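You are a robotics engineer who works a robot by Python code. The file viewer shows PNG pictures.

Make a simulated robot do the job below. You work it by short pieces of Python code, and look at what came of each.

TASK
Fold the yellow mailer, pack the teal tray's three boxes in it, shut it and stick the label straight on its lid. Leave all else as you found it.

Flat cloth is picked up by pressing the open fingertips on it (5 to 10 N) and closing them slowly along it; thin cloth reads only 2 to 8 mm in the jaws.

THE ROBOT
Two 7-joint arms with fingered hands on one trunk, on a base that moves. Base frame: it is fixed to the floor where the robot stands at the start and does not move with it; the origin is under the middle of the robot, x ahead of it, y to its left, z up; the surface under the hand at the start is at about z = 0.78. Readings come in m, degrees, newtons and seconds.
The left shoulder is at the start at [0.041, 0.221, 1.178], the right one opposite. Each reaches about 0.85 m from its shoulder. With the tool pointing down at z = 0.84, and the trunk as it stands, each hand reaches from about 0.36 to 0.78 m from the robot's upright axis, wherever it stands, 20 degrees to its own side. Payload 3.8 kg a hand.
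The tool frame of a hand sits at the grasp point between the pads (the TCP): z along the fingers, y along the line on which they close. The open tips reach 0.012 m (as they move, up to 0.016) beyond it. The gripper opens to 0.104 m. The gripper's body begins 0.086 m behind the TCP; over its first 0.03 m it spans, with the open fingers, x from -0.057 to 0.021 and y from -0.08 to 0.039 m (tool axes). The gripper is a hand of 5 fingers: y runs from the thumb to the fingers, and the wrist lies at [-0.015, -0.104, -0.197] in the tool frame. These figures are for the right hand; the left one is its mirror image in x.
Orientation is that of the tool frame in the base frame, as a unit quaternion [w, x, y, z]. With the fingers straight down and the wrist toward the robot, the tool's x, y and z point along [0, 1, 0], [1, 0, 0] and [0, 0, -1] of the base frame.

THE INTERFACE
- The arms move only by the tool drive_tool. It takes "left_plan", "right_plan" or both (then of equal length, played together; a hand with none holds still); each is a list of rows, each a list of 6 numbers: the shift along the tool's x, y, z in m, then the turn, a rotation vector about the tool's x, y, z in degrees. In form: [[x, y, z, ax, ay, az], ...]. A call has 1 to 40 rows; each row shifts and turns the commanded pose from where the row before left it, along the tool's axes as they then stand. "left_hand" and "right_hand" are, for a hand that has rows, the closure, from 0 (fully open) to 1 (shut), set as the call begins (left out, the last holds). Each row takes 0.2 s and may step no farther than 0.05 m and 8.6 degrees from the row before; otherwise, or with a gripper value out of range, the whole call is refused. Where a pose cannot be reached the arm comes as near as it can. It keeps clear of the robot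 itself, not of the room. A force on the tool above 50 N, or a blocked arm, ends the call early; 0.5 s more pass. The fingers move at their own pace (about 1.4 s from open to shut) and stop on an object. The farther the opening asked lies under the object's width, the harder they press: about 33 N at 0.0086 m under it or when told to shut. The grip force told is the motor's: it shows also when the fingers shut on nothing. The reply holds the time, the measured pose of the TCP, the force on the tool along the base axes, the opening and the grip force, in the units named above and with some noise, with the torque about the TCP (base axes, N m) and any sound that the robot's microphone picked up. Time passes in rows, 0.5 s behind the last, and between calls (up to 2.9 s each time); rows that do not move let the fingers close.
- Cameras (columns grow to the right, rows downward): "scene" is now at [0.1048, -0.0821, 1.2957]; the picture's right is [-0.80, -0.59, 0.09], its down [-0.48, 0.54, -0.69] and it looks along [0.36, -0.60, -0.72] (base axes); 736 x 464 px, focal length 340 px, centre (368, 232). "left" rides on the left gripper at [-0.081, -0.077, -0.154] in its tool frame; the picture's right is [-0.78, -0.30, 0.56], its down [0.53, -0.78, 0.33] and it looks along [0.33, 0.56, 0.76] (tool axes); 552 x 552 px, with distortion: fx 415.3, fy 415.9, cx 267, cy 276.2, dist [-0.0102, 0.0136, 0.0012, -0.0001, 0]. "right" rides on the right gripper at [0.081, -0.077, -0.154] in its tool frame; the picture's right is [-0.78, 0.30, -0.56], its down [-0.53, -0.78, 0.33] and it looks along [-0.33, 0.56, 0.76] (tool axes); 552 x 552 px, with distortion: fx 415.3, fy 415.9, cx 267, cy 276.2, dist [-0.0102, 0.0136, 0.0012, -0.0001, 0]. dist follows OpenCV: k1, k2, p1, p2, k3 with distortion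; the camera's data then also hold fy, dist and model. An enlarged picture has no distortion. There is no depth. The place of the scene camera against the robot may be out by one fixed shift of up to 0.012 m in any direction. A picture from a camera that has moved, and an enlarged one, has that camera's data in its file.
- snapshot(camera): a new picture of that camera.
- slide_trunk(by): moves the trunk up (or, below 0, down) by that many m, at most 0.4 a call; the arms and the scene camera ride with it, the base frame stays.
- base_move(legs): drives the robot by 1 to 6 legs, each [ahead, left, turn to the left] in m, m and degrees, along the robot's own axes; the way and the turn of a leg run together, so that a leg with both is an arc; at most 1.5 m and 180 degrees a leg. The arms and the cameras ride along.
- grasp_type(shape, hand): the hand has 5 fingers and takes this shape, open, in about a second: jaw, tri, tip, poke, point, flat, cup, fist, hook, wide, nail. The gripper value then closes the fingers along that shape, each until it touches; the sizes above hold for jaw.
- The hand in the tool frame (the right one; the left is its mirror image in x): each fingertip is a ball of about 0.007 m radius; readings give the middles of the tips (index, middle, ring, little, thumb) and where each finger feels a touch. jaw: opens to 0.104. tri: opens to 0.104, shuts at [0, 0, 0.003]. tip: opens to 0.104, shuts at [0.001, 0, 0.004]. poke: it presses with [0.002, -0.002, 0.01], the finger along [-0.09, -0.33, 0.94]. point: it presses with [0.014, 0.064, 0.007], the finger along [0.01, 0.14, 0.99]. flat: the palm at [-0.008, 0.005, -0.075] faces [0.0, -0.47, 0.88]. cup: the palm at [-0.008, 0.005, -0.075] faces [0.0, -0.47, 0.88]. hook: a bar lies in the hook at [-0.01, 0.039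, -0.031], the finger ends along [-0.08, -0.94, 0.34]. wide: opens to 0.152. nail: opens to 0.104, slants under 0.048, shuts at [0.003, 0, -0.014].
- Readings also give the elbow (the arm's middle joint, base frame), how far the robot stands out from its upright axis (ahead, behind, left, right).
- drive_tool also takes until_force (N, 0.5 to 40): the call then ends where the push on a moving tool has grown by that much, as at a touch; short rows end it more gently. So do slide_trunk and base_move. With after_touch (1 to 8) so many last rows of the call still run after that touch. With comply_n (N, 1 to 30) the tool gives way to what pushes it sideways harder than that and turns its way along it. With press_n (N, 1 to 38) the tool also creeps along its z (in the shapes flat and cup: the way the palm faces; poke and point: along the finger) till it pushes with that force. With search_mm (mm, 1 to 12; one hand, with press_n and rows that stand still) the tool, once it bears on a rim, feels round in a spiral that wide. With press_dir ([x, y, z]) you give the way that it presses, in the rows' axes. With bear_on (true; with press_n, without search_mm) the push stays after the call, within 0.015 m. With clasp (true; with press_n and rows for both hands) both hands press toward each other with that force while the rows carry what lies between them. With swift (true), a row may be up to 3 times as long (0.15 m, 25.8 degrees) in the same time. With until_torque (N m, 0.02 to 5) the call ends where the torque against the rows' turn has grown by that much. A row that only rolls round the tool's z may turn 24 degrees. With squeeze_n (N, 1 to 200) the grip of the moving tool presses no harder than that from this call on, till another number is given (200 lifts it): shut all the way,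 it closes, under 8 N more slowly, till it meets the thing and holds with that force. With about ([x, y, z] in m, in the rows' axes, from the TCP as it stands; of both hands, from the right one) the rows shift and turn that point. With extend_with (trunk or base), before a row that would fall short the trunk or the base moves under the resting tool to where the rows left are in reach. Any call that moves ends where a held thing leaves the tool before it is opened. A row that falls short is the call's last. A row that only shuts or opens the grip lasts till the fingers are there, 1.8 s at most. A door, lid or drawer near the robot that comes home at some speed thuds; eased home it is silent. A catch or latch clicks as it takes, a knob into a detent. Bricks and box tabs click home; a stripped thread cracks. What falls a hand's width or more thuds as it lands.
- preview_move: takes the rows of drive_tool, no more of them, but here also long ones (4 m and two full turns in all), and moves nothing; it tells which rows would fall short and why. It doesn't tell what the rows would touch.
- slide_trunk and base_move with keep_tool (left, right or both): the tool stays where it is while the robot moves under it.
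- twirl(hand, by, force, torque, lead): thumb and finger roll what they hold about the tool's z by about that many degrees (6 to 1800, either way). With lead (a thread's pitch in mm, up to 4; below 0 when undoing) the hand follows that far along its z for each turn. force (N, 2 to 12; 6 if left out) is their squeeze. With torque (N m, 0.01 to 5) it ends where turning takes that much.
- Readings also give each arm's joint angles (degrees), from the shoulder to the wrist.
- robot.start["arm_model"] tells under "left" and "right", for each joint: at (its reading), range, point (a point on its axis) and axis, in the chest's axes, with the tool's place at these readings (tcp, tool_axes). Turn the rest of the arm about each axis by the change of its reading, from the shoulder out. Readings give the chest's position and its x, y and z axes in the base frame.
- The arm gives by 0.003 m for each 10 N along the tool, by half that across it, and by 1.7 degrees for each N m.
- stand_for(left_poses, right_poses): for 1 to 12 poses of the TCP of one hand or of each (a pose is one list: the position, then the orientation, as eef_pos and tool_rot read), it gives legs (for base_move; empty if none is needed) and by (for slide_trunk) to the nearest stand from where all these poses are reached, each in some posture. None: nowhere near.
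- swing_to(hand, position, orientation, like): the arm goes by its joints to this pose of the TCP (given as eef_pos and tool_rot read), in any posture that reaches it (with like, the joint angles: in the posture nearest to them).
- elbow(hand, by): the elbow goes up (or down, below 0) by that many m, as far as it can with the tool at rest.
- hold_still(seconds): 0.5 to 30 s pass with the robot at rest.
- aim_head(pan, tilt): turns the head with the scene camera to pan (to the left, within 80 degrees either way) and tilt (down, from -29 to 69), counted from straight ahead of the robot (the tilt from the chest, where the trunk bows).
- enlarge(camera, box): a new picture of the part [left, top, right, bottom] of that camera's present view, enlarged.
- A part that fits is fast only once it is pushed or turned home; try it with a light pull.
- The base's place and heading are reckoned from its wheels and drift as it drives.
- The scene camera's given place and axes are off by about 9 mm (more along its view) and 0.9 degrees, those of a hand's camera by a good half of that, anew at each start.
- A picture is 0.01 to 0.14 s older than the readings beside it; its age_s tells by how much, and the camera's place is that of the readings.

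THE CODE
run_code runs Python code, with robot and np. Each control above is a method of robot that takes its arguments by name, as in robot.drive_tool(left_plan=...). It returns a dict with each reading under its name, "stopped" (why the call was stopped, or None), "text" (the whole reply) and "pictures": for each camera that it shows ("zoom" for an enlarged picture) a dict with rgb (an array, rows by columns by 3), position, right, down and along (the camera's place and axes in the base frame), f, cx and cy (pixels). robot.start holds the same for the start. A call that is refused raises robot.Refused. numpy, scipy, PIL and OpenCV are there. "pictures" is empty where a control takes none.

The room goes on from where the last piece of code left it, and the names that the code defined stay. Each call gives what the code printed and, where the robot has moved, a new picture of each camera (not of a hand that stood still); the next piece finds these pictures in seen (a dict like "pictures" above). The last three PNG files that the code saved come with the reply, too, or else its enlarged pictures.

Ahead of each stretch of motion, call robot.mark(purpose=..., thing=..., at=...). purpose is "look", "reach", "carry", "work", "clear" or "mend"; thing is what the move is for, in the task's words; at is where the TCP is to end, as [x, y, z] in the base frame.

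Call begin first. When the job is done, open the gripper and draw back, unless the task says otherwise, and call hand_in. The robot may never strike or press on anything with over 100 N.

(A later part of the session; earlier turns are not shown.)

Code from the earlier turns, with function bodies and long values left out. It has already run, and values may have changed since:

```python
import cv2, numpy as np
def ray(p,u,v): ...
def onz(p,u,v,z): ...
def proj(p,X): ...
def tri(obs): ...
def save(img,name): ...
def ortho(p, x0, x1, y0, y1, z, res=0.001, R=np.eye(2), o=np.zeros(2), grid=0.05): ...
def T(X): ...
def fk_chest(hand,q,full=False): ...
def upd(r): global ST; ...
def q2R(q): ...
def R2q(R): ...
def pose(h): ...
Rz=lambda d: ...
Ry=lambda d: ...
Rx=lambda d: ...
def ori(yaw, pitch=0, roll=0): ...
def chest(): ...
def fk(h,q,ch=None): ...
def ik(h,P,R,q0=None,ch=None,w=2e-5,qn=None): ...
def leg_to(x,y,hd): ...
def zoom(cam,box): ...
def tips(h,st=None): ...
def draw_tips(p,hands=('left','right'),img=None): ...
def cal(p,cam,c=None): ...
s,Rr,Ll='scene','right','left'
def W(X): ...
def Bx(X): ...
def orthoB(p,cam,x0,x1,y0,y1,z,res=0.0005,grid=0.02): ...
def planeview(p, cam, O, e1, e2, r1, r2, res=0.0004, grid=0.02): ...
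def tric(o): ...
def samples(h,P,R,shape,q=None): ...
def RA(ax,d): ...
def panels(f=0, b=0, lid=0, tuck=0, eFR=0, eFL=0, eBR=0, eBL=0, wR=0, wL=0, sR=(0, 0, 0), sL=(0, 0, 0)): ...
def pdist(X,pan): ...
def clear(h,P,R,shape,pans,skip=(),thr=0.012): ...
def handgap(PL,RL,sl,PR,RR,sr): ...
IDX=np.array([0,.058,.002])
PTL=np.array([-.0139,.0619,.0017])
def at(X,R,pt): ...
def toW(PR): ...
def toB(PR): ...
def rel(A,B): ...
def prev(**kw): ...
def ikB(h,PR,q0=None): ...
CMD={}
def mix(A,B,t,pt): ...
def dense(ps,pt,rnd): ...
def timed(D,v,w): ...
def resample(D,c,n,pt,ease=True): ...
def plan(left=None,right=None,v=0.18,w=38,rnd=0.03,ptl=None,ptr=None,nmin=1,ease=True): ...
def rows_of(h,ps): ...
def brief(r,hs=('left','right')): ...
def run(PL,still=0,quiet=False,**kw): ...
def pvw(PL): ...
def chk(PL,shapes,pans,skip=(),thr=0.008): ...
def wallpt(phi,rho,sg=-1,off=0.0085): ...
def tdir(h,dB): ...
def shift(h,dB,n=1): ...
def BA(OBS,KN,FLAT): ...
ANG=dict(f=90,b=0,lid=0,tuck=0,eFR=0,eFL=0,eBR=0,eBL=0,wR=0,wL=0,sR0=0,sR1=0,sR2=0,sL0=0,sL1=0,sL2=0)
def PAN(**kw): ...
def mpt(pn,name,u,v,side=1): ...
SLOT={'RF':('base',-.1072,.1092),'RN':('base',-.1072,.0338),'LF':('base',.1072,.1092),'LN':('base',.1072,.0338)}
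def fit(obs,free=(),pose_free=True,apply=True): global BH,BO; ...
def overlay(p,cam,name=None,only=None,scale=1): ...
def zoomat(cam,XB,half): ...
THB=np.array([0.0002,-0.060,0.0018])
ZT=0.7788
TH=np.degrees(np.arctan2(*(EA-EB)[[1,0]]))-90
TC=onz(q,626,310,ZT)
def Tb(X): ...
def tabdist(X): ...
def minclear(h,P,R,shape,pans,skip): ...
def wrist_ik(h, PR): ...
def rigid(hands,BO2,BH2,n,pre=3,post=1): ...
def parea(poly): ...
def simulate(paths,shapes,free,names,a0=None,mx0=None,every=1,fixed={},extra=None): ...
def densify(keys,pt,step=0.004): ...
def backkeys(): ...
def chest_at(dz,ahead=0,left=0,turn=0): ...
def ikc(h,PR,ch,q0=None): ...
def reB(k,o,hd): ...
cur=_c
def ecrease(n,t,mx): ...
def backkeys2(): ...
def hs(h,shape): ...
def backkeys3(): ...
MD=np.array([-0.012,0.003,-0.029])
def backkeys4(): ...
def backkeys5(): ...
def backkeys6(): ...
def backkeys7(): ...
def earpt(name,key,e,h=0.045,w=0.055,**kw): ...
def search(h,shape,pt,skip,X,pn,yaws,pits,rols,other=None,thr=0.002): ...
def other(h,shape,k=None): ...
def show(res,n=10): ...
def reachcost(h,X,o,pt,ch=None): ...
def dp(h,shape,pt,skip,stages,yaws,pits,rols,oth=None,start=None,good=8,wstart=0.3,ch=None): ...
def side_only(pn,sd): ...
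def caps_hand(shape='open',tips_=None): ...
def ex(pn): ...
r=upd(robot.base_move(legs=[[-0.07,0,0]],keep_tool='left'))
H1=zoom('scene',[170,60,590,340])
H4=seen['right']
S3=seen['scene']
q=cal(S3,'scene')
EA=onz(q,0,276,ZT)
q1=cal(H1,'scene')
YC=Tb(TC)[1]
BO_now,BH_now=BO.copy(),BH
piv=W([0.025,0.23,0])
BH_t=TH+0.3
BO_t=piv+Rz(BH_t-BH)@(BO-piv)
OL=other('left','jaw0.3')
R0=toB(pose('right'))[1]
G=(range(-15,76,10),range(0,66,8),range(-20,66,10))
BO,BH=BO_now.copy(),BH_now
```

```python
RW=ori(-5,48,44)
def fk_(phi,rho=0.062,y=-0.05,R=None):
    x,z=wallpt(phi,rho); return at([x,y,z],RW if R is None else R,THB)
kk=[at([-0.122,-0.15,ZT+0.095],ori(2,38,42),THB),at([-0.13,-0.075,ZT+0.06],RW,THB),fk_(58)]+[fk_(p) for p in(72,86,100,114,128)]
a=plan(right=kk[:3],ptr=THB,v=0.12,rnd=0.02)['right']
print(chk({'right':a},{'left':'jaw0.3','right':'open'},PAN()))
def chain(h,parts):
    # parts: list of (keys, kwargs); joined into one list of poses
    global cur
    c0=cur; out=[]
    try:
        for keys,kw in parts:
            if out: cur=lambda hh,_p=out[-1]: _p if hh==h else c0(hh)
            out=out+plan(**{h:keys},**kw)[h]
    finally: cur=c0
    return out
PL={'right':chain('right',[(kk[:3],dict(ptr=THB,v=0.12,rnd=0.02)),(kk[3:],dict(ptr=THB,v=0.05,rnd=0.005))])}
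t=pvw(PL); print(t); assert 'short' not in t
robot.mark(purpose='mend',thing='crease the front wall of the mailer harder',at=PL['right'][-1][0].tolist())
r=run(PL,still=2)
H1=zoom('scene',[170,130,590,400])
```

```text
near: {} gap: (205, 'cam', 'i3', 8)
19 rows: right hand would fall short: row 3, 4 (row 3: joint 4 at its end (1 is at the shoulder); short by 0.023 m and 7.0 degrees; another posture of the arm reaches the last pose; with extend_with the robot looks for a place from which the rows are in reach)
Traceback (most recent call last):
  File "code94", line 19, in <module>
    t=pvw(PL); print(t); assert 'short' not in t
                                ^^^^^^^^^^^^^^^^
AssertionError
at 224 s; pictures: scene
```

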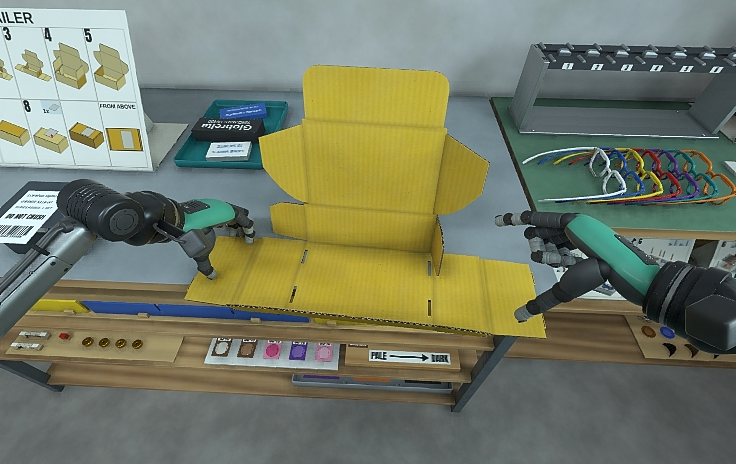

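```python
RW=ori(0,48,48)
kk=[at([-0.112,-0.185,ZT+0.09],ori(10,42,48),THB),at([-0.124,-0.11,ZT+0.062],RW,THB),fk_(58)]+[fk_(p) for p in(72,86,100,114,128)]
PL={'right':chain('right',[(kk[:3],dict(ptr=THB,v=0.12,rnd=0.02)),(kk[3:],dict(ptr=THB,v=0.05,rnd=0.005))])}
print(chk({'right':PL['right'][:9]},{'left':'jaw0.3','right':'open'},PAN()), clear('right',*fk_(147),'open',PAN(f=147,eFR=-20),skip=('t3',)))
t=pvw(PL); print(t); assert 'short' not in t
robot.mark(purpose='mend',thing='crease the front wall of the mailer harder',at=PL['right'][-1][0].tolist())
r=run(PL,still=2)
H1=zoom('scene',[170,130,590,400])
```

```text
near: {} gap: (220, 'cam', 'i3', 8) {'c-earBR': -1}
21 rows: every row is in reach
t=231.0 stop=None
 r tcp[-0.0019 -0.0496  0.8786] idx[ 0.0382 -0.0479  0.9209] thb[-0.04   -0.0483  0.835 ] F[-2.2 -0.2  0.9] w=0.0906 g=0.1 q=[-12, 24, -19, 122, 110, -3, -66]
  >left_mean force: [0.93, 0.86, 29.4]
  >left_still pressing with: 30
  >left_touch: [[-0.0111, 0.0418, 0.0113], [0.0083, 0.048, 0.0111], -, -, [-0.0013, -0.049, 0.0099]]
  >right_mean force: [-2.56, 0.52, 1.2]
  >right_touch: [-, -, -, -, [-0.0053, -0.0615, 0.0071]]
  >right joints allow a turn about the tool's z of: [80.0, -320.0]
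at 231 s; pictures: scene, right, 258_zoom.png
```

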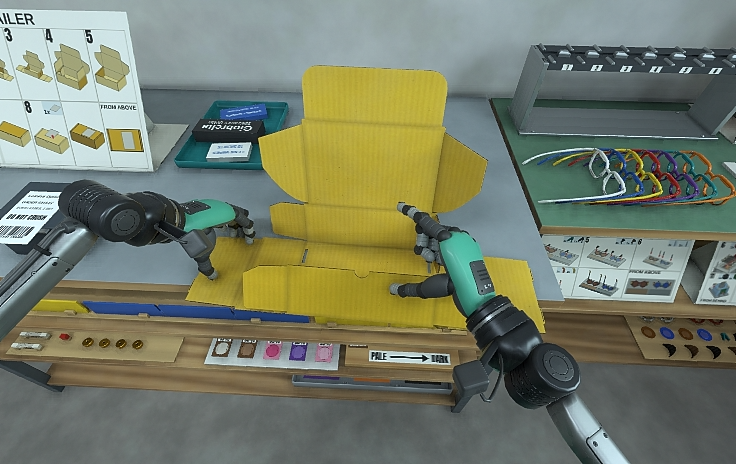

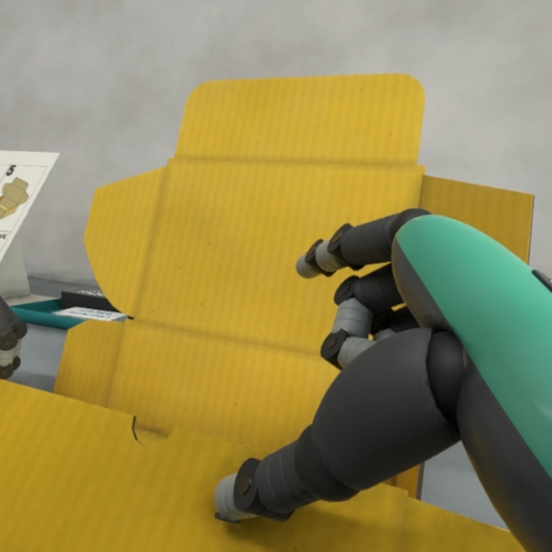

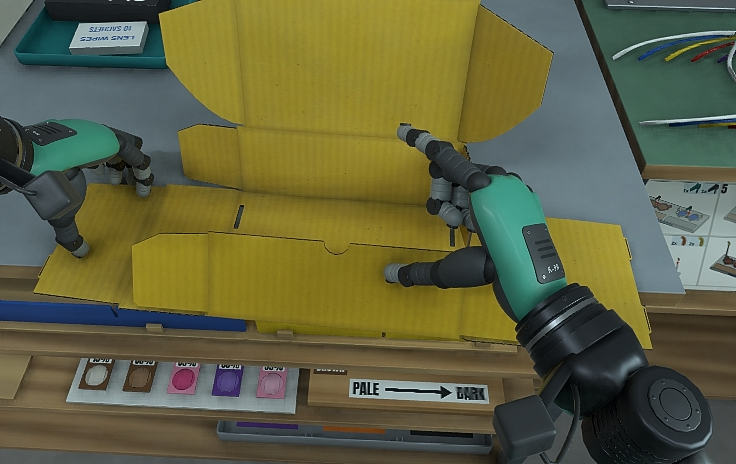

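```python
kk=[fk_(140,0.062,-0.045,ori(0,53,47)),fk_(152,0.061,-0.04,ori(0,57,46))]
print([clear('right',*k,'open',PAN(f=146,eFR=-20),skip=('t3',)) for k in kk])
PL=plan(right=kk,ptr=THB,v=0.025,w=15,rnd=0.005); t=pvw(PL); print(t); assert 'short' not in t
robot.mark(purpose='work',thing='crease the front wall of the mailer harder',at=PL['right'][-1][0].tolist())
r=run(PL,still=12)
H1=zoom('scene',[170,130,590,400])
```

```text
[{}, {'t2-front': 6, 'c-earBR': 10}]
6 rows: every row is in reach
t=236.9 stop=None
 r tcp[ 0.0091 -0.0406  0.8676] idx[ 0.0425 -0.0391  0.9154] thb[-0.0178 -0.0389  0.8258] F[-3.9 -1.2  6.1] w=0.0845 g=0.0 q=[-15, 4, -11, 115, 116, -21, -91]
  >left_mean force: [2.97, 2.27, 28.46]
  >left_still pressing with: 30
  >left_touch: [[-0.0086, 0.0424, 0.0105], [0.0086, 0.0479, 0.0106], -, -, [-0.0034, -0.0491, 0.0097]]
  >right_mean force: [-5.12, 0.69, 7.23]
  >right_touch: [-, -, -, -, [-0.0053, -0.0551, 0.0097]]
  >right joints allow a turn about the tool's z of: [80.0, -320.0]
at 237 s; pictures: scene, right, 262_zoom.png
```

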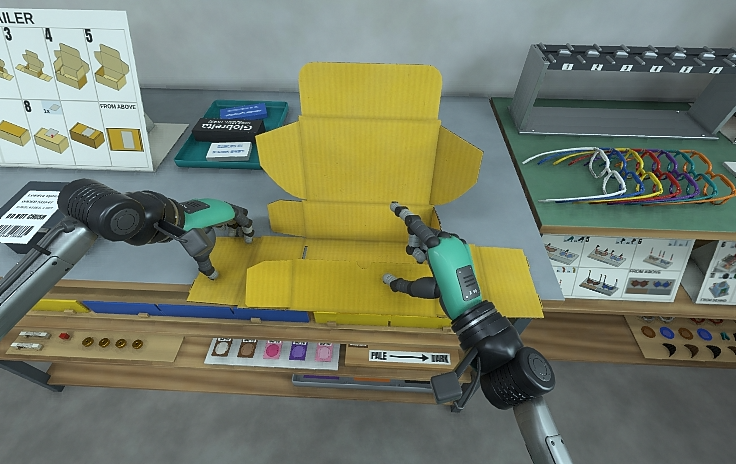

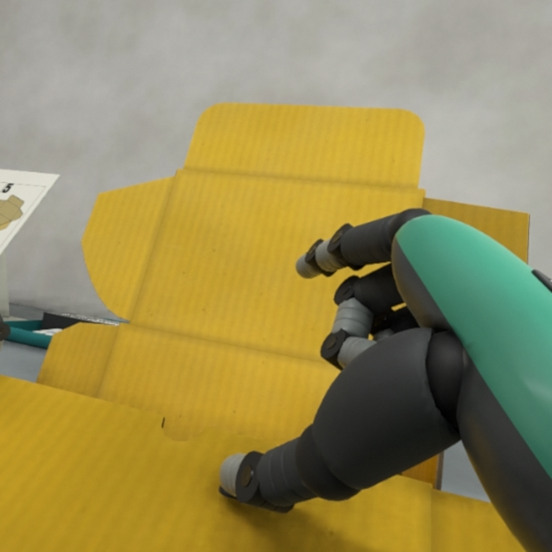

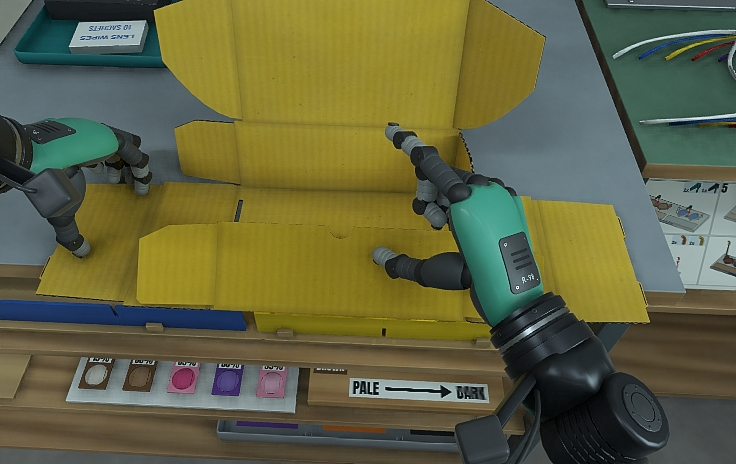

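```python
ANG.update(f=136,eFL=-5,eFR=-5)
fit([(H1,s,650,322,('inR',-.065,.0745)),(H1,s,613,206,('inR',.065,.0745)),(H1,s,37,293,('inL',-.065,.0745)),(H1,s,239,211,SLOT['LF']),(H1,s,139,239,('earFL',.061,.068,-1)),(H1,s,138,301,('earFL',.006,.068,-1)),(H1,s,218,223,('front',.111,.0778,-1)),(H1,s,329,229,('front',.011,.0778,-1)),(H1,s,350,230,('front',-.011,.0778,-1)),(H1,s,236,121,('back',.111,.0778)),(H1,s,459,130,('back',-.111,.0778))],free=('f','eFL','b'))
print(Tb(BO),BH-TH); CMD.clear(); brief(r,['right'])
kk=[fk_(155,0.058,-0.04,ori(-1,57,44))]
print([clear('right',*k,'open',PAN(f=148,eFR=-20),skip=('t3',)) for k in kk])
PL=plan(right=kk,ptr=THB,v=0.012,w=15,ease=False); t=pvw(PL); print(t); assert 'short' not in t
robot.mark(purpose='work',thing='crease the front wall of the mailer harder',at=PL['right'][-1][0].tolist())
r=run(PL,still=14)
H1=zoom('scene',[170,130,590,400])
```

```text
moved [14.4 -0.7] turn 3.75 {'f': 136.9, 'eFL': -2.5, 'b': 71.6} res mm [0.6 0.3 0.7 1.  0.1 0.7 1.5 1.1 3.1 0.8 2.1]
[ 0.0311 -0.6064  0.    ] -0.21677068631798235
t=236.9 stop=None
 r tcp[-0.0079 -0.0394  0.8676] idx[ 0.0255 -0.0401  0.9154] thb[-0.0347 -0.036   0.8258] F[-3.9 -0.9  6.1] w=0.0845 g=0.0 q=[-15, 4, -11, 115, 116, -21, -91]
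  >left_mean force: [2.97, 2.27, 28.46]
  >left_still pressing with: 30
  >left_touch: [[-0.0086, 0.0424, 0.0105], [0.0086, 0.0479, 0.0106], -, -, [-0.0034, -0.0491, 0.0097]]
  >right_mean force: [-5.12, 0.69, 7.23]
  >right_touch: [-, -, -, -, [-0.0053, -0.0551, 0.0097]]
  >right joints allow a turn about the tool's z of: [80.0, -320.0]
[{'t2-front': 6, 'c-earBR': 12}]
8 rows: every row is in reach
t=243.6 stop=None
 r tcp[ 0.0085 -0.0418  0.8661] idx[ 0.041  -0.0407  0.9146] thb[-0.0176 -0.0369  0.8243] F[-6.2  1.1  6.3] w=0.0851 g=0.1 q=[-11, 8, -12, 112, 121, -20, -94]
  >left_mean force: [2.72, 1.83, 29.82]
  >left_still pressing with: 30
  >left_touch: [[-0.0089, 0.0428, 0.0119], [0.0078, 0.0484, 0.011], -, -, [-0.0056, -0.0485, 0.0096]]
  >right_mean force: [-4.83, 2.48, 7.65]
  >right_touch: [-, -, -, -, [-0.0025, -0.0538, 0.0101]]
  >right joints allow a turn about the tool's z of: [80.0, -320.0]
at 244 s; pictures: scene, right, 266_zoom.png
```

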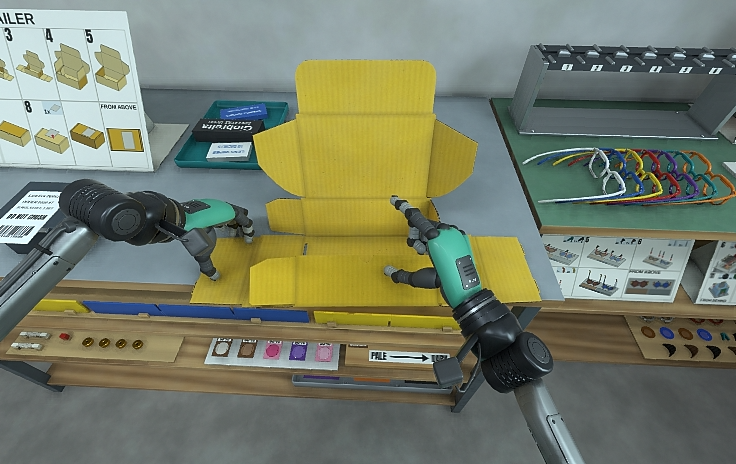

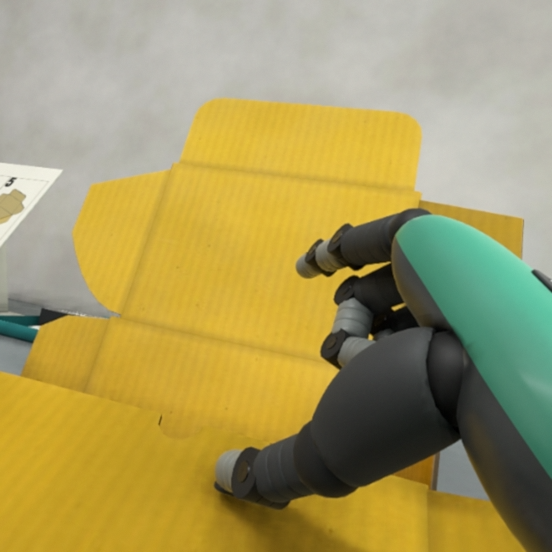

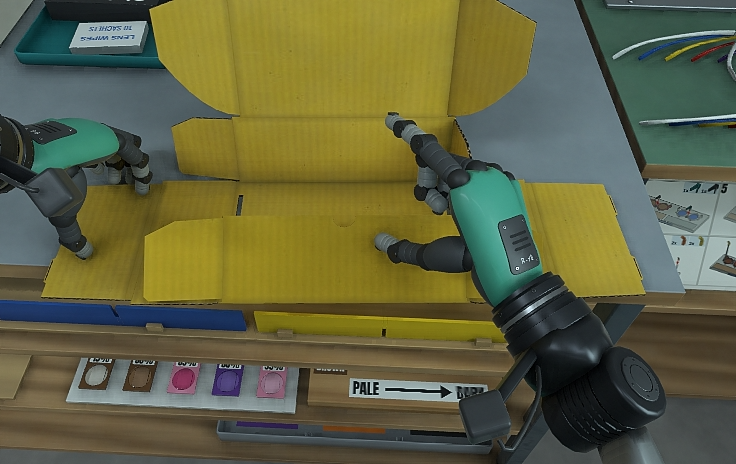

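```python
fit([(H1,s,646,293,('inR',-.065,.0745)),(H1,s,603,185,('inR',.065,.0745)),(H1,s,41,297,('inL',-.065,.0745)),(H1,s,240,205,SLOT['LF']),(H1,s,145,235,('earFL',.061,.068,-1)),(H1,s,144,297,('earFL',.006,.068,-1)),(H1,s,224,217,('front',.111,.0778,-1)),(H1,s,233,117,('back',.111,.0778)),(H1,s,455,117,('back',-.111,.0778)),(H1,s,131,303,('outL',-.0735,.0785))],free=('f','eFL','b'))
print(Tb(BO),BH-TH); CMD.clear(); brief(r,['right'])
RW=ori(-3,48,50)
kk=[fk_(130,0.06,-0.04,ori(-3,54,46)),fk_(112,0.06,-0.042,ori(-3,50,48)),fk_(95,0.06,-0.046),fk_(80,0.06,-0.052),fk_(66,0.058,-0.07),at([-0.112,-0.135,ZT+0.04],ori(-5,48,56),THB)]
PL=plan(right=kk,ptr=THB,v=0.05,w=25,rnd=0.008); t=pvw(PL); print(t); assert 'short' not in t
robot.mark(purpose='reach',thing="the front wall's right ear",at=PL['right'][-1][0].tolist())
r=run(PL)
H1=zoom('scene',[170,130,590,400])
```

```text
moved [13.8 -1.3] turn 3.29 {'f': 145.1, 'eFL': -9.9, 'b': 72.9} res mm [0.9 0.3 2.  1.5 0.7 0.5 0.8 0.5 0.7 1. ]
[ 0.045  -0.6077  0.    ] 3.071685213463198
t=243.6 stop=None
 r tcp[-0.0076 -0.0401  0.8661] idx[ 0.0248 -0.0409  0.9146] thb[-0.0335 -0.0338  0.8243] F[-6.1  1.4  6.3] w=0.0851 g=0.1 q=[-11, 8, -12, 112, 121, -20, -94]
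  >left_mean force: [2.72, 1.83, 29.82]
  >left_still pressing with: 30
  >left_touch: [[-0.0089, 0.0428, 0.0119], [0.0078, 0.0484, 0.011], -, -, [-0.0056, -0.0485, 0.0096]]
  >right_mean force: [-4.83, 2.48, 7.65]
  >right_touch: [-, -, -, -, [-0.0025, -0.0538, 0.0101]]
  >right joints allow a turn about the tool's z of: [80.0, -320.0]
18 rows: every row is in reach
t=249.7 stop=None
 r tcp[-0.0713 -0.14    0.8587] idx[-0.0317 -0.1417  0.9015] thb[-0.1097 -0.1359  0.8154] F[ 0.3 -0.2  0.3] w=0.0888 g=0.2 q=[-23, 22, 3, 118, 133, -32, -78]
  >left_still pressing with: 30
  >left_touch: [[-0.0087, 0.0429, 0.0102], [0.0079, 0.0477, 0.0117], -, -, [-0.0047, -0.049, 0.0104]]
  >right joints allow a turn about the tool's z of: [70.0, -160.0]
at 250 s; pictures: scene, right, 270_zoom.png
```

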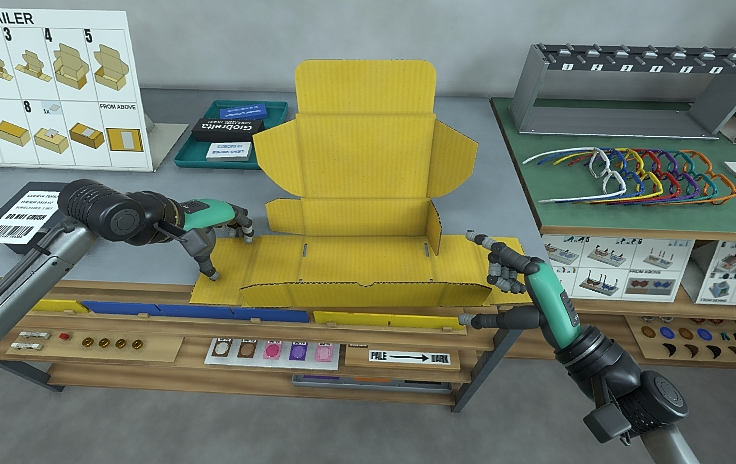

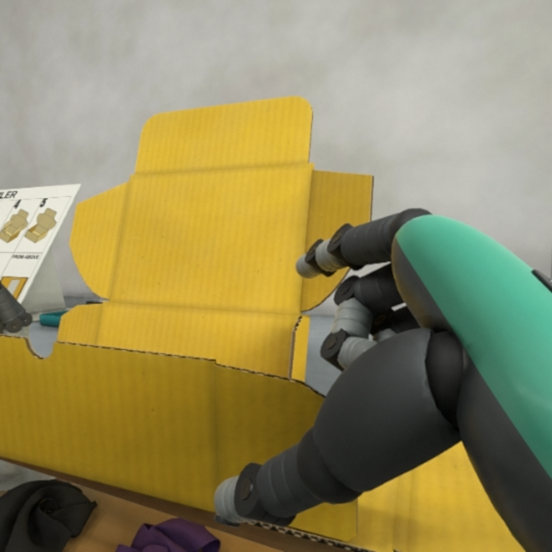

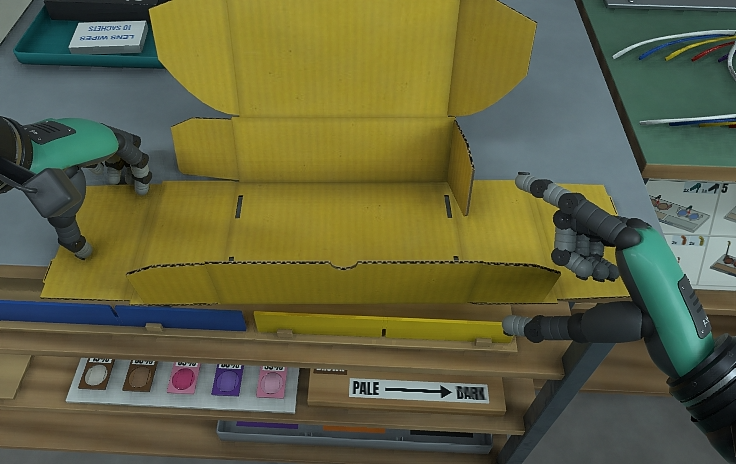

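```python
H4=seen['right']; ANG.update(f=90,eFL=-3,eFR=-3)
fit([(H1,s,603,185,('inR',.065,.0745)),(H1,s,41,297,('inL',-.065,.0745)),(H1,s,239.5,206,SLOT['LF']),(H1,s,448,206,SLOT['RF']),(H1,s,127,274,('earFL',.061,.068,0)),(H1,s,560,272,('earFR',.061,.068,0)),(H1,s,329,264,('front',.011,.0778,0)),(H1,s,358,264,('front',-.011,.0778,0)),(H1,s,233,117,('back',.111,.0778)),(H1,s,455,117,('back',-.111,.0778)),(H1,s,473,164,('earBR',.061,.068,0)),(H1,s,467,215,('earBR',.006,.068,0)),(H4,Rr,216,360,('front',-.111,.0778,0)),(H4,Rr,54,343,('front',-.011,.0778,0))],free=('f','eFL','eFR','b','eBR'))
print(Tb(BO),BH-TH); CMD.clear()
st=[(earpt('earFR','eFR',e,0.03,0.055),side_only(PAN(eFR=max(e,-4)),'R')) for e in(-20,10,45,80,115,150)]
print(dp('right','open',THB,('t3',),st,range(-25,46,8),range(20,66,6),range(20,76,8),None,toB(pose('right'))[1]))
```

```text
moved [-0.3  0.3] turn -0.05 {'f': 83.8, 'eFL': 0.2, 'eFR': 0.4, 'b': 72.6, 'eBR': 83.8} res mm [0.3 0.7 0.8 0.3 1.8 1.5 0.6 0.5 1.2 0.5 0.6 1.  0.9 0.2]
[ 0.0447 -0.6074  0.    ] 3.0189403751887873
([((15, 62, 44), 17.2), ((15, 62, 44), 8.4), ((15, 62, 44), 16.7), ((15, 62, 44), 19.3), ((23, 62, 44), 8.1), ((39, 62, 36), 7.8)], 14.0)
at 250 s; pictures: none, as the robot has not moved
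```

```python
pre=[at(earpt('earFR','eFR',-18,0.03,0.055),ori(6,56,50),THB)]
arcF=[at(earpt('earFR','eFR',e,h,0.055,f=ff),ori(*o),THB) for e,ff,h,o in((0,85,.029,(10,59,47)),(20,86,.03,(13,60,46)),(40,87,.03,(14,60,45)),(60,87,.03,(14,60,45)),(80,86,.03,(16,60,45)),(100,85,.029,(20,60,44)),(118,84,.028,(25,60,42)),(135,83,.026,(31,60,39)),(151,82,.024,(37,60,36)))]
D=densify([toB(pose('right'))]+pre+arcF,THB,0.005)
a,mx=simulate({'right':D},{'right':'open'},['f','eFR'],['front','earFR'],mx0=dict(f=142,eFR=0),every=5)
print([clear('right',*k,'open',{n:v for n,v in PAN().items() if n in('outR','inR','back','earBR','base','wingR','lid')},thr=0.008) for k in pre+arcF])
PL=plan(right=pre+arcF,ptr=THB,v=0.06,w=35,rnd=0.006); t=pvw(PL); print(t); assert 'short' not in t
robot.mark(purpose='work',thing="fold in the front wall's right ear",at=PL['right'][-1][0].tolist())
r=run(PL,still=6)
H1=zoom('scene',[300,170,560,350])
```

```text
0 {'f': 84, 'eFR': 0} []
5 {'f': 84, 'eFR': 0} []
10 {'f': 84, 'eFR': 2} []
15 {'f': 86, 'eFR': 26} ['r:t3-earFR 0.6N']
20 {'f': 87, 'eFR': 51} ['r:t3-earFR 0.9N']
25 {'f': 85, 'eFR': 76} ['r:t3-earFR 1.2N']
30 {'f': 83, 'eFR': 100} ['r:t3-earFR 1.5N']
35 {'f': 80, 'eFR': 121} ['r:t3-earFR 1.8N']
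40 {'f': 78, 'eFR': 141} ['r:t3-earFR 2.0N']
42 {'f': 77, 'eFR': 149} ['r:t3-earFR 2.1N']
[{}, {}, {}, {}, {}, {}, {}, {'c-earBR': 5}, {'c-earBR': -3}, {}]
18 rows: every row is in reach
t=256.7 stop=None
 r tcp[-0.0183 -0.0526  0.8656] idx[ 0.0051 -0.0335  0.9155] thb[-0.0408 -0.0668  0.8167] F[0.3 0.1 0.7] w=0.0863 g=0.1 q=[9, 24, -14, 95, 128, -53, -82]
  >left_mean force: [1.68, 1.14, 31.22]
  >left_still pressing with: 30
  >left_touch: [[-0.0092, 0.0429, 0.0118], [0.0087, 0.0478, 0.0116], -, -, [-0.0052, -0.0482, 0.0102]]
  >right_mean force: [0.47, -0.48, 0.14]
  >right_touch: [-, -, -, -, [0.007, -0.0596, 0.0073]]
  >right joints allow a turn about the tool's z of: [80.0, -130.0]
at 257 s; pictures: scene, right, 274_zoom.png
```

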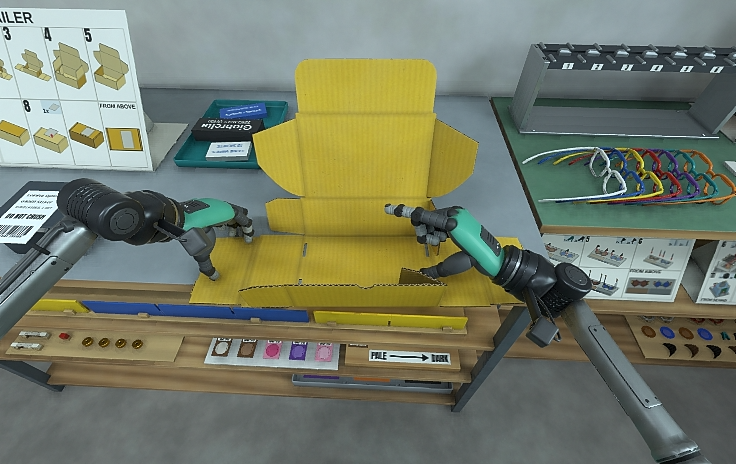

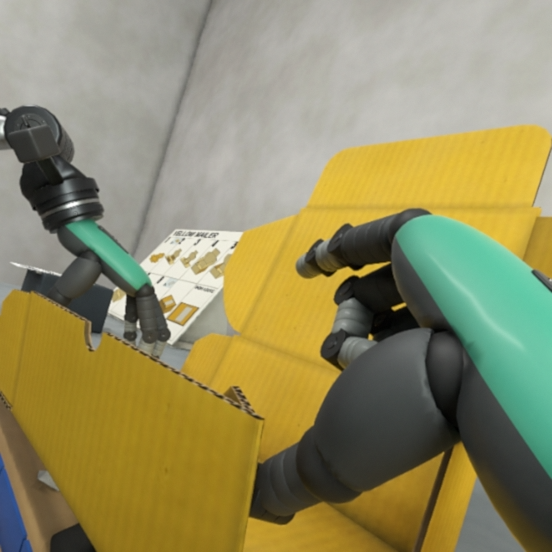

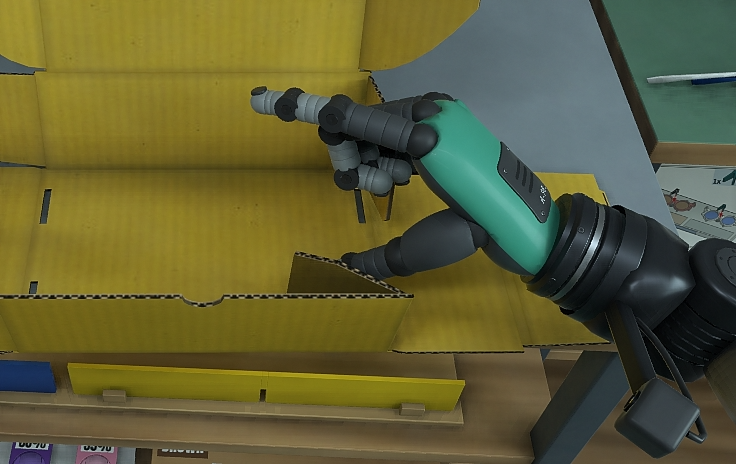

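```python
CMD.pop('left',None)
ks=[at(earpt('earFR','eFR',e,0.03,0.057),ori(*o),THB) for e,o in((125,(26,60,41)),(95,(18,60,44)),(66,(14,60,45)))]+[at([-0.06,-0.185,ZT+0.05],ori(12,52,36),THB),(np.array([-0.075,-0.20,ZT+0.075]),ori(10,36,18))]
PL=plan(right=ks,ptr=THB,v=0.08,w=35,rnd=0.012); t=pvw(PL); print(t); print(chk(PL,{'left':'jaw0.3','right':'open'},PAN(eFR=85),skip=('t3','t2','t1'))); assert 'short' not in t
robot.mark(purpose='clear',thing="the front wall's right ear",at=PL['right'][-1][0].tolist())
r=run(PL)
r=upd(robot.grasp_type(shape='jaw',hand='right'))
KL=toB(pose('left')); KH=(np.array([-0.012,0.058,ZT+0.022]),ori(-90,0))
PL=plan(left=[(KL[0]+[0,0,0.035],KL[1]),(np.array([-0.005,0.16,ZT+0.075]),ori(-62,0)),(np.array([-0.012,0.07,ZT+0.06]),ori(-88,0)),KH],v=0.14,rnd=0.025)
t=pvw(PL); print(t); print(chk(PL,{'left':'jaw0.35','right':'jaw'},PAN(eFR=85)))
H1=zoom('scene',[300,170,560,350])
```

```text
15 rows: every row is in reach
near: {'r:c-earBR': (-2, 1)} gap: (215, 'cam', 'i3', 0)
t=262.5 stop=None
 r tcp[-0.0768 -0.1996  0.8538] idx[-0.0297 -0.1904  0.8869] thb[-0.1238 -0.2079  0.8159] F[-0.2 -0.3 -0.6] w=0.0911 g=0.0 q=[-40, 70, 6, 135, 127, 16, -59]
  >left_still pressing with: 30
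  >left_touch: [[-0.0095, 0.0436, 0.011], [0.0073, 0.0481, 0.0114], -, -, [-0.0045, -0.0491, 0.0097]]
  >right joints allow a turn about the tool's z of: [40.0, -220.0]
13 rows: every row is in reach
near: {} gap: (196, 'i1', 'i3', 11)
at 264 s; pictures: scene, right, 280_zoom.png
```

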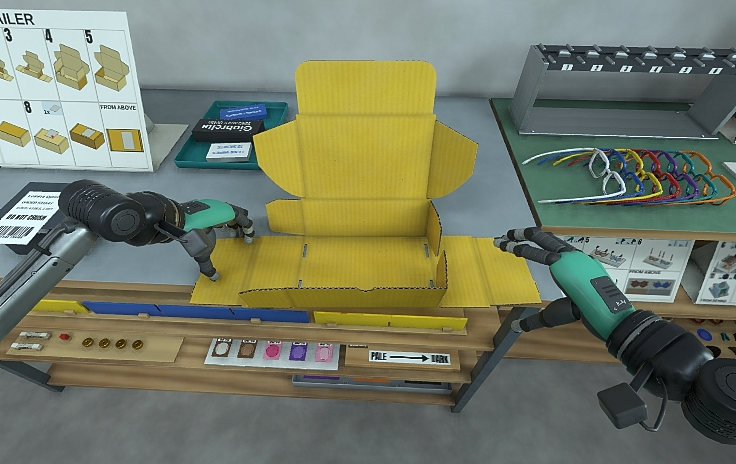

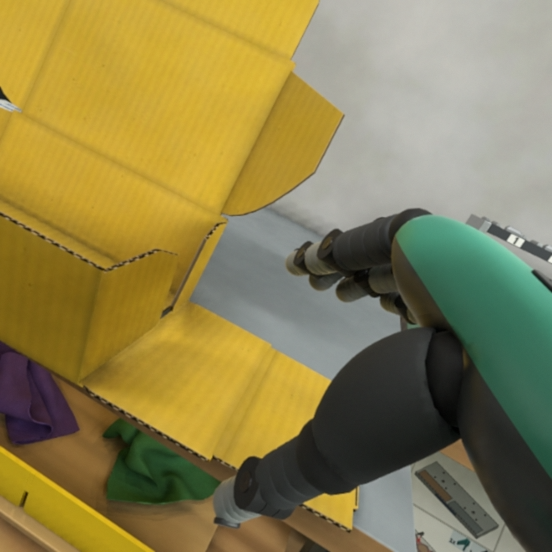

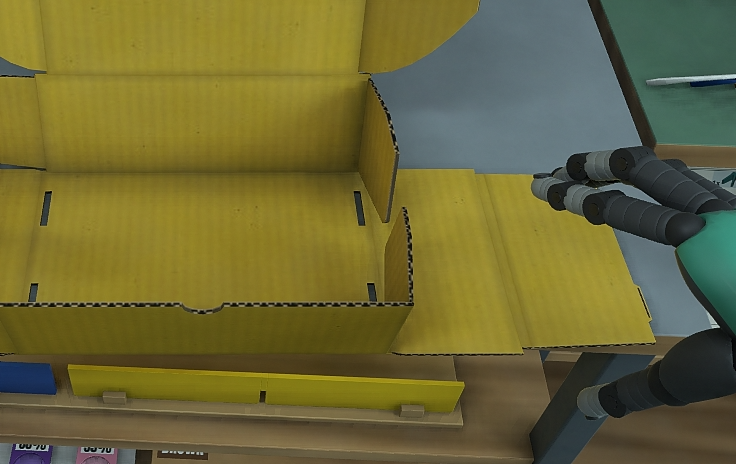

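```python
import inspect, time
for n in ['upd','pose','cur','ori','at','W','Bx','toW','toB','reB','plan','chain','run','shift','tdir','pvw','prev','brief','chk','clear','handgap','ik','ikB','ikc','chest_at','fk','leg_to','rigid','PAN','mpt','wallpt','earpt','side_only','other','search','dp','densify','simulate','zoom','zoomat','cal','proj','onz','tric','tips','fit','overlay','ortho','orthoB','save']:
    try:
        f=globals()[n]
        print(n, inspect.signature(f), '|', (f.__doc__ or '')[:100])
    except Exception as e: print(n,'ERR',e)
print(ANG); print(BO,BH,TH,Tb)
print('IDX',IDX,'THB',THB,'PTL',PTL,'MD',MD)
r=robot.snapshot(camera='scene')
print(r.keys())
p=r['pictures']['scene']
overlay(p,'scene','ov.png')
```

```text
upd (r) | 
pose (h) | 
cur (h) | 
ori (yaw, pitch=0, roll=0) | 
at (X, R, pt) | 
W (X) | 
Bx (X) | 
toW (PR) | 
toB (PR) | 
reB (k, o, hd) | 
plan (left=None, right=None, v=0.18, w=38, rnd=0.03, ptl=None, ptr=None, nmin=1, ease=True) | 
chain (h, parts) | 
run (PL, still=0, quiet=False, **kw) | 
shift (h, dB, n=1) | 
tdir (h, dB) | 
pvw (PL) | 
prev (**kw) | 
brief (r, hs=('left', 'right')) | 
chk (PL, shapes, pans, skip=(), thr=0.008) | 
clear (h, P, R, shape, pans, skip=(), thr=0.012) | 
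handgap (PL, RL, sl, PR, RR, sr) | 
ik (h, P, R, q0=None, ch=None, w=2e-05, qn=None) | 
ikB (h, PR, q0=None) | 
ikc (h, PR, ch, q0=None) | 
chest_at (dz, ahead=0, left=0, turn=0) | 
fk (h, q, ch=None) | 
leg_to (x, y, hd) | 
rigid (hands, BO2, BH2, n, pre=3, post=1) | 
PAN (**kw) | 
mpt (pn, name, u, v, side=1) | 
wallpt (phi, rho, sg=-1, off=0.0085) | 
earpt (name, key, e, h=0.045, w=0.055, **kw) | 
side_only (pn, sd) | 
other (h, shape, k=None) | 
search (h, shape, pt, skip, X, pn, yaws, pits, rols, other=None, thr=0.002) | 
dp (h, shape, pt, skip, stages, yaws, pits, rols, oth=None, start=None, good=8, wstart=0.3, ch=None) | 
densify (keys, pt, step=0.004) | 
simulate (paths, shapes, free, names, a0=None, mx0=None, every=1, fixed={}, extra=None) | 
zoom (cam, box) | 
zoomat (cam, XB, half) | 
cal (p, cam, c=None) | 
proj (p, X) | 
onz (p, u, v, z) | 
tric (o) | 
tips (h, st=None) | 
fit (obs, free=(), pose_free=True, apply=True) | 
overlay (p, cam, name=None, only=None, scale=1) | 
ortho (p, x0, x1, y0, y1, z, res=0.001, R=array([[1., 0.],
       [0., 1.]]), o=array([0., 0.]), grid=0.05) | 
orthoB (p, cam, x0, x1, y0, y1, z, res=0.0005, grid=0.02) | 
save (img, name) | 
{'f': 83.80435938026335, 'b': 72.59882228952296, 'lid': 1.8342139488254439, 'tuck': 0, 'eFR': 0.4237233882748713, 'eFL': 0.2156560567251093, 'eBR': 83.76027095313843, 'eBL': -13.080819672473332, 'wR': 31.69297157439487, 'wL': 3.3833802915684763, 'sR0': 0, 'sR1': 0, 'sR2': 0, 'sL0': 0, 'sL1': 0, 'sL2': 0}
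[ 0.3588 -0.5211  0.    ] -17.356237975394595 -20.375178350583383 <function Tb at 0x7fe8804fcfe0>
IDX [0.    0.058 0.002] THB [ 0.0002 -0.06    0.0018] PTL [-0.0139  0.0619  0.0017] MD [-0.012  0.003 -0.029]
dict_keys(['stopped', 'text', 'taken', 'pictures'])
at 266 s; pictures: ov.png
```

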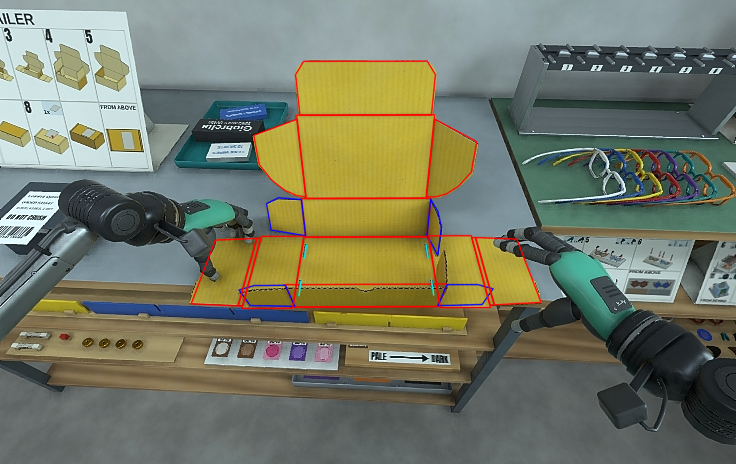

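```python
pn=PAN()
print(type(pn), list(pn.keys()))
for k,v in pn.items(): print(k, [np.round(x,4).tolist() if hasattr(x,'shape') else x for x in v] if isinstance(v,(list,tuple)) else v)
print(SLOT)
H2=zoom('scene',[220,170,500,330])
overlay(H2,'scene','ov.png')
save(H2['rgb'],'raw.png')
print(H2['rgb'].shape)
```

```text
<class 'dict'> ['base', 'front', 'earFR', 'earFL', 'back', 'earBR', 'earBL', 'lid', 'tuck', 'wingR', 'wingL', 'outR', 'stripR', 'inR', 'outL', 'stripL', 'inL']
base [[-0.0715, 0.0, 0.7803], [0.0, 1.0, 0.0], [1.0, 0.0, 0.0], [0.0, 0.0, 1.0], [(-0.1145, 0), (0.1145, 0), (0.1145, 0.143), (-0.1145, 0.143)]]
front [[-0.0715, 0.0, 0.7803], [0.0, 1.0, 0.0], [-0.1079, 0.0, 0.9942], [0.9942, 0.0, 0.1079], [(-0.111, 0), (0.111, 0), (0.111, 0.0778), (-0.111, 0.0778)]]
earFR [[-0.0715, -0.111, 0.7803], [-0.1079, 0.0, 0.9942], [0.0074, -1.0, 0.0008], [0.9941, 0.0074, 0.1079], [(0.003, 0), (0.076, 0), (0.075, 0.043), (0.061, 0.068), (0.006, 0.068)]]
earFL [[-0.0715, 0.111, 0.7803], [-0.1079, 0.0, 0.9942], [0.0037, 1.0, 0.0004], [0.9942, -0.0038, 0.1079], [(0.003, 0), (0.076, 0), (0.075, 0.043), (0.061, 0.068), (0.006, 0.068)]]
back [[0.0715, 0.0, 0.7803], [0.0, 1.0, 0.0], [0.2991, 0.0, 0.9542], [-0.9542, 0.0, 0.2991], [(-0.111, 0), (0.111, 0), (0.111, 0.0778), (-0.111, 0.0778)]]
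earBR [[0.0715, -0.111, 0.7803], [0.2991, 0.0, 0.9542], [-0.9486, -0.1087, 0.2973], [-0.1037, 0.9941, 0.0325], [(0.003, 0), (0.076, 0), (0.075, 0.043), (0.061, 0.068), (0.006, 0.068)]]
earBL [[0.0715, 0.111, 0.7803], [0.2991, 0.0, 0.9542], [0.216, 0.9741, -0.0677], [-0.9295, 0.2263, 0.2913], [(0.003, 0), (0.076, 0), (0.075, 0.043), (0.061, 0.068), (0.006, 0.068)]]
lid [[0.0949, 0.0, 0.855], [0.0, 1.0, 0.0], [0.2684, 0.0, 0.9633], [-0.9633, 0.0, 0.2684], [(-0.103, 0), (0.103, 0), (0.103, 0.139), (-0.103, 0.139)]]
tuck [[0.1322, 0.0, 0.9889], [0.0, 1.0, 0.0], [0.2684, 0.0, 0.9633], [-0.9633, 0.0, 0.2684], [(-0.098, 0), (0.098, 0), (0.098, 0.055), (0.085, 0.072), (-0.085, 0.072), (-0.098, 0.055)]]
wingR [[0.0949, -0.103, 0.855], [0.2684, 0.0, 0.9633], [-0.5061, -0.8509, 0.141], [-0.8197, 0.5254, 0.2283], [(0.003, 0), (0.133, 0), (0.11, 0.068), (0.063, 0.068), (0.035, 0.052), (0.016, 0.033), (0.006, 0.015)]]
wingL [[0.0949, 0.103, 0.855], [0.2684, 0.0, 0.9633], [-0.0569, 0.9983, 0.0158], [-0.9616, -0.059, 0.2679], [(0.003, 0), (0.133, 0), (0.11, 0.068), (0.063, 0.068), (0.035, 0.052), (0.016, 0.033), (0.006, 0.015)]]
outR [[0.0, -0.1145, 0.7803], [1.0, 0.0, 0.0], [0.0, -1.0, 0.0], [0.0, 0.0, 1.0], [(-0.0735, 0), (0.0735, 0), (0.0735, 0.0785), (-0.0735, 0.0785)]]
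stripR [[0.0, -0.193, 0.7803], [1.0, 0.0, 0.0], [0.0, -1.0, 0.0], [0.0, 0.0, 1.0], [(-0.069, 0), (0.069, 0), (0.069, 0.007), (-0.069, 0.007)]]
inR [[0.0, -0.2, 0.7803], [1.0, 0.0, 0.0], [0.0, -1.0, 0.0], [0.0, 0.0, 1.0], [(-0.069, 0), (0.069, 0), (0.065, 0.0745), (-0.065, 0.0745)]]
outL [[0.0, 0.1145, 0.7803], [1.0, 0.0, 0.0], [0.0, 1.0, 0.0], [0.0, 0.0, 1.0], [(-0.0735, 0), (0.0735, 0), (0.0735, 0.0785), (-0.0735, 0.0785)]]
stripL [[0.0, 0.193, 0.7803], [1.0, 0.0, 0.0], [0.0, 1.0, 0.0], [0.0, 0.0, 1.0], [(-0.069, 0), (0.069, 0), (0.069, 0.007), (-0.069, 0.007)]]
inL [[0.0, 0.2, 0.7803], [1.0, 0.0, 0.0], [0.0, 1.0, 0.0], [0.0, 0.0, 1.0], [(-0.069, 0), (0.069, 0), (0.065, 0.0745), (-0.065, 0.0745)]]
{'RF': ('base', -0.1072, 0.1092), 'RN': ('base', -0.1072, 0.0338), 'LF': ('base', 0.1072, 0.1092), 'LN': ('base', 0.1072, 0.0338)}
(464, 736, 3)
at 268 s; pictures: ov.png, raw.png
```

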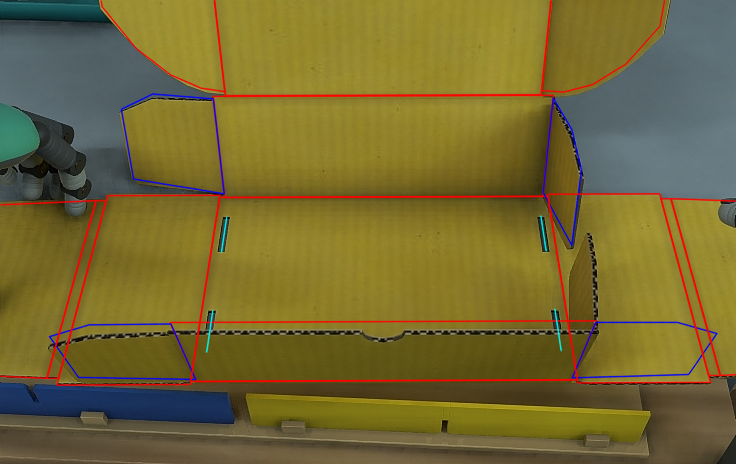

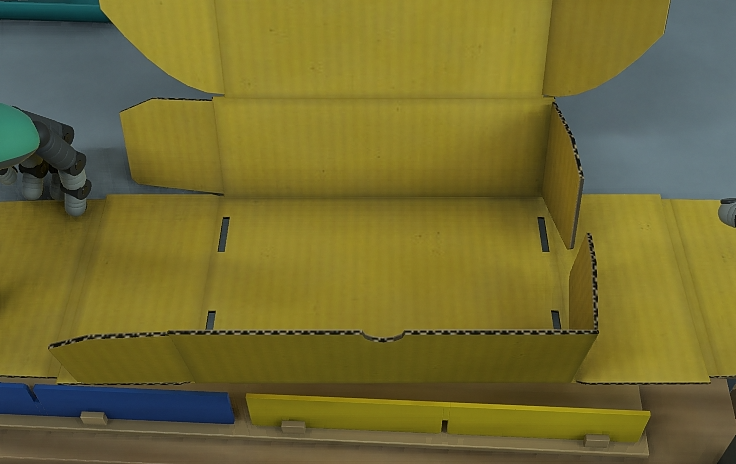

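```python
obs=[(H2,s,590,235,('earFR',0.061,0.068,0.5)),(H2,s,596,332,('front',-0.111,0.0778,0.5)),(H2,s,171,332,('front',0.111,0.0778,0.5)),
(H2,s,573,248,('earBR',0.006,0.068,0.5)),(H2,s,581,178,('earBR',0.061,0.068,0.5)),(H2,s,543.5,234,SLOT['RF']+(1,)),(H2,s,224,234,SLOT['LF']+(1,)),
(H2,s,51,346,('earFL',0.061,0.068,0.5)),(H2,s,121,112,('earBL',0.061,0.068,1)),(H2,s,133,182,('earBL',0.006,0.068,1)),(H2,s,660,195,('outR',0.0735,0.0785,1)),(H2,s,107,195,('outL',0.0735,0.0785,1)),(H2,s,709,382,('outR',-0.0735,0.0785,1))]
ANG['eFR']=80
try:
    print(fit(obs,free=('f','b','eFR','eBR','eFL','eBL'),pose_free=False,apply=False))
except Exception as e:
    import traceback; traceback.print_exc()
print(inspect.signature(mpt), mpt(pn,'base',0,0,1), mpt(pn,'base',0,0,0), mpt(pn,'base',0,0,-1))
```

```text
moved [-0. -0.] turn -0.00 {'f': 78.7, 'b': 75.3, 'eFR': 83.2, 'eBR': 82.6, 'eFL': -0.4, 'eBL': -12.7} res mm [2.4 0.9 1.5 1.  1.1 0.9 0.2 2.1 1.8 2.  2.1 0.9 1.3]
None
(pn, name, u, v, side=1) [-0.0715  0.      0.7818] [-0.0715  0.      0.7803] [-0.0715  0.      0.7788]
at 268 s; pictures: none, as the robot has not moved
```

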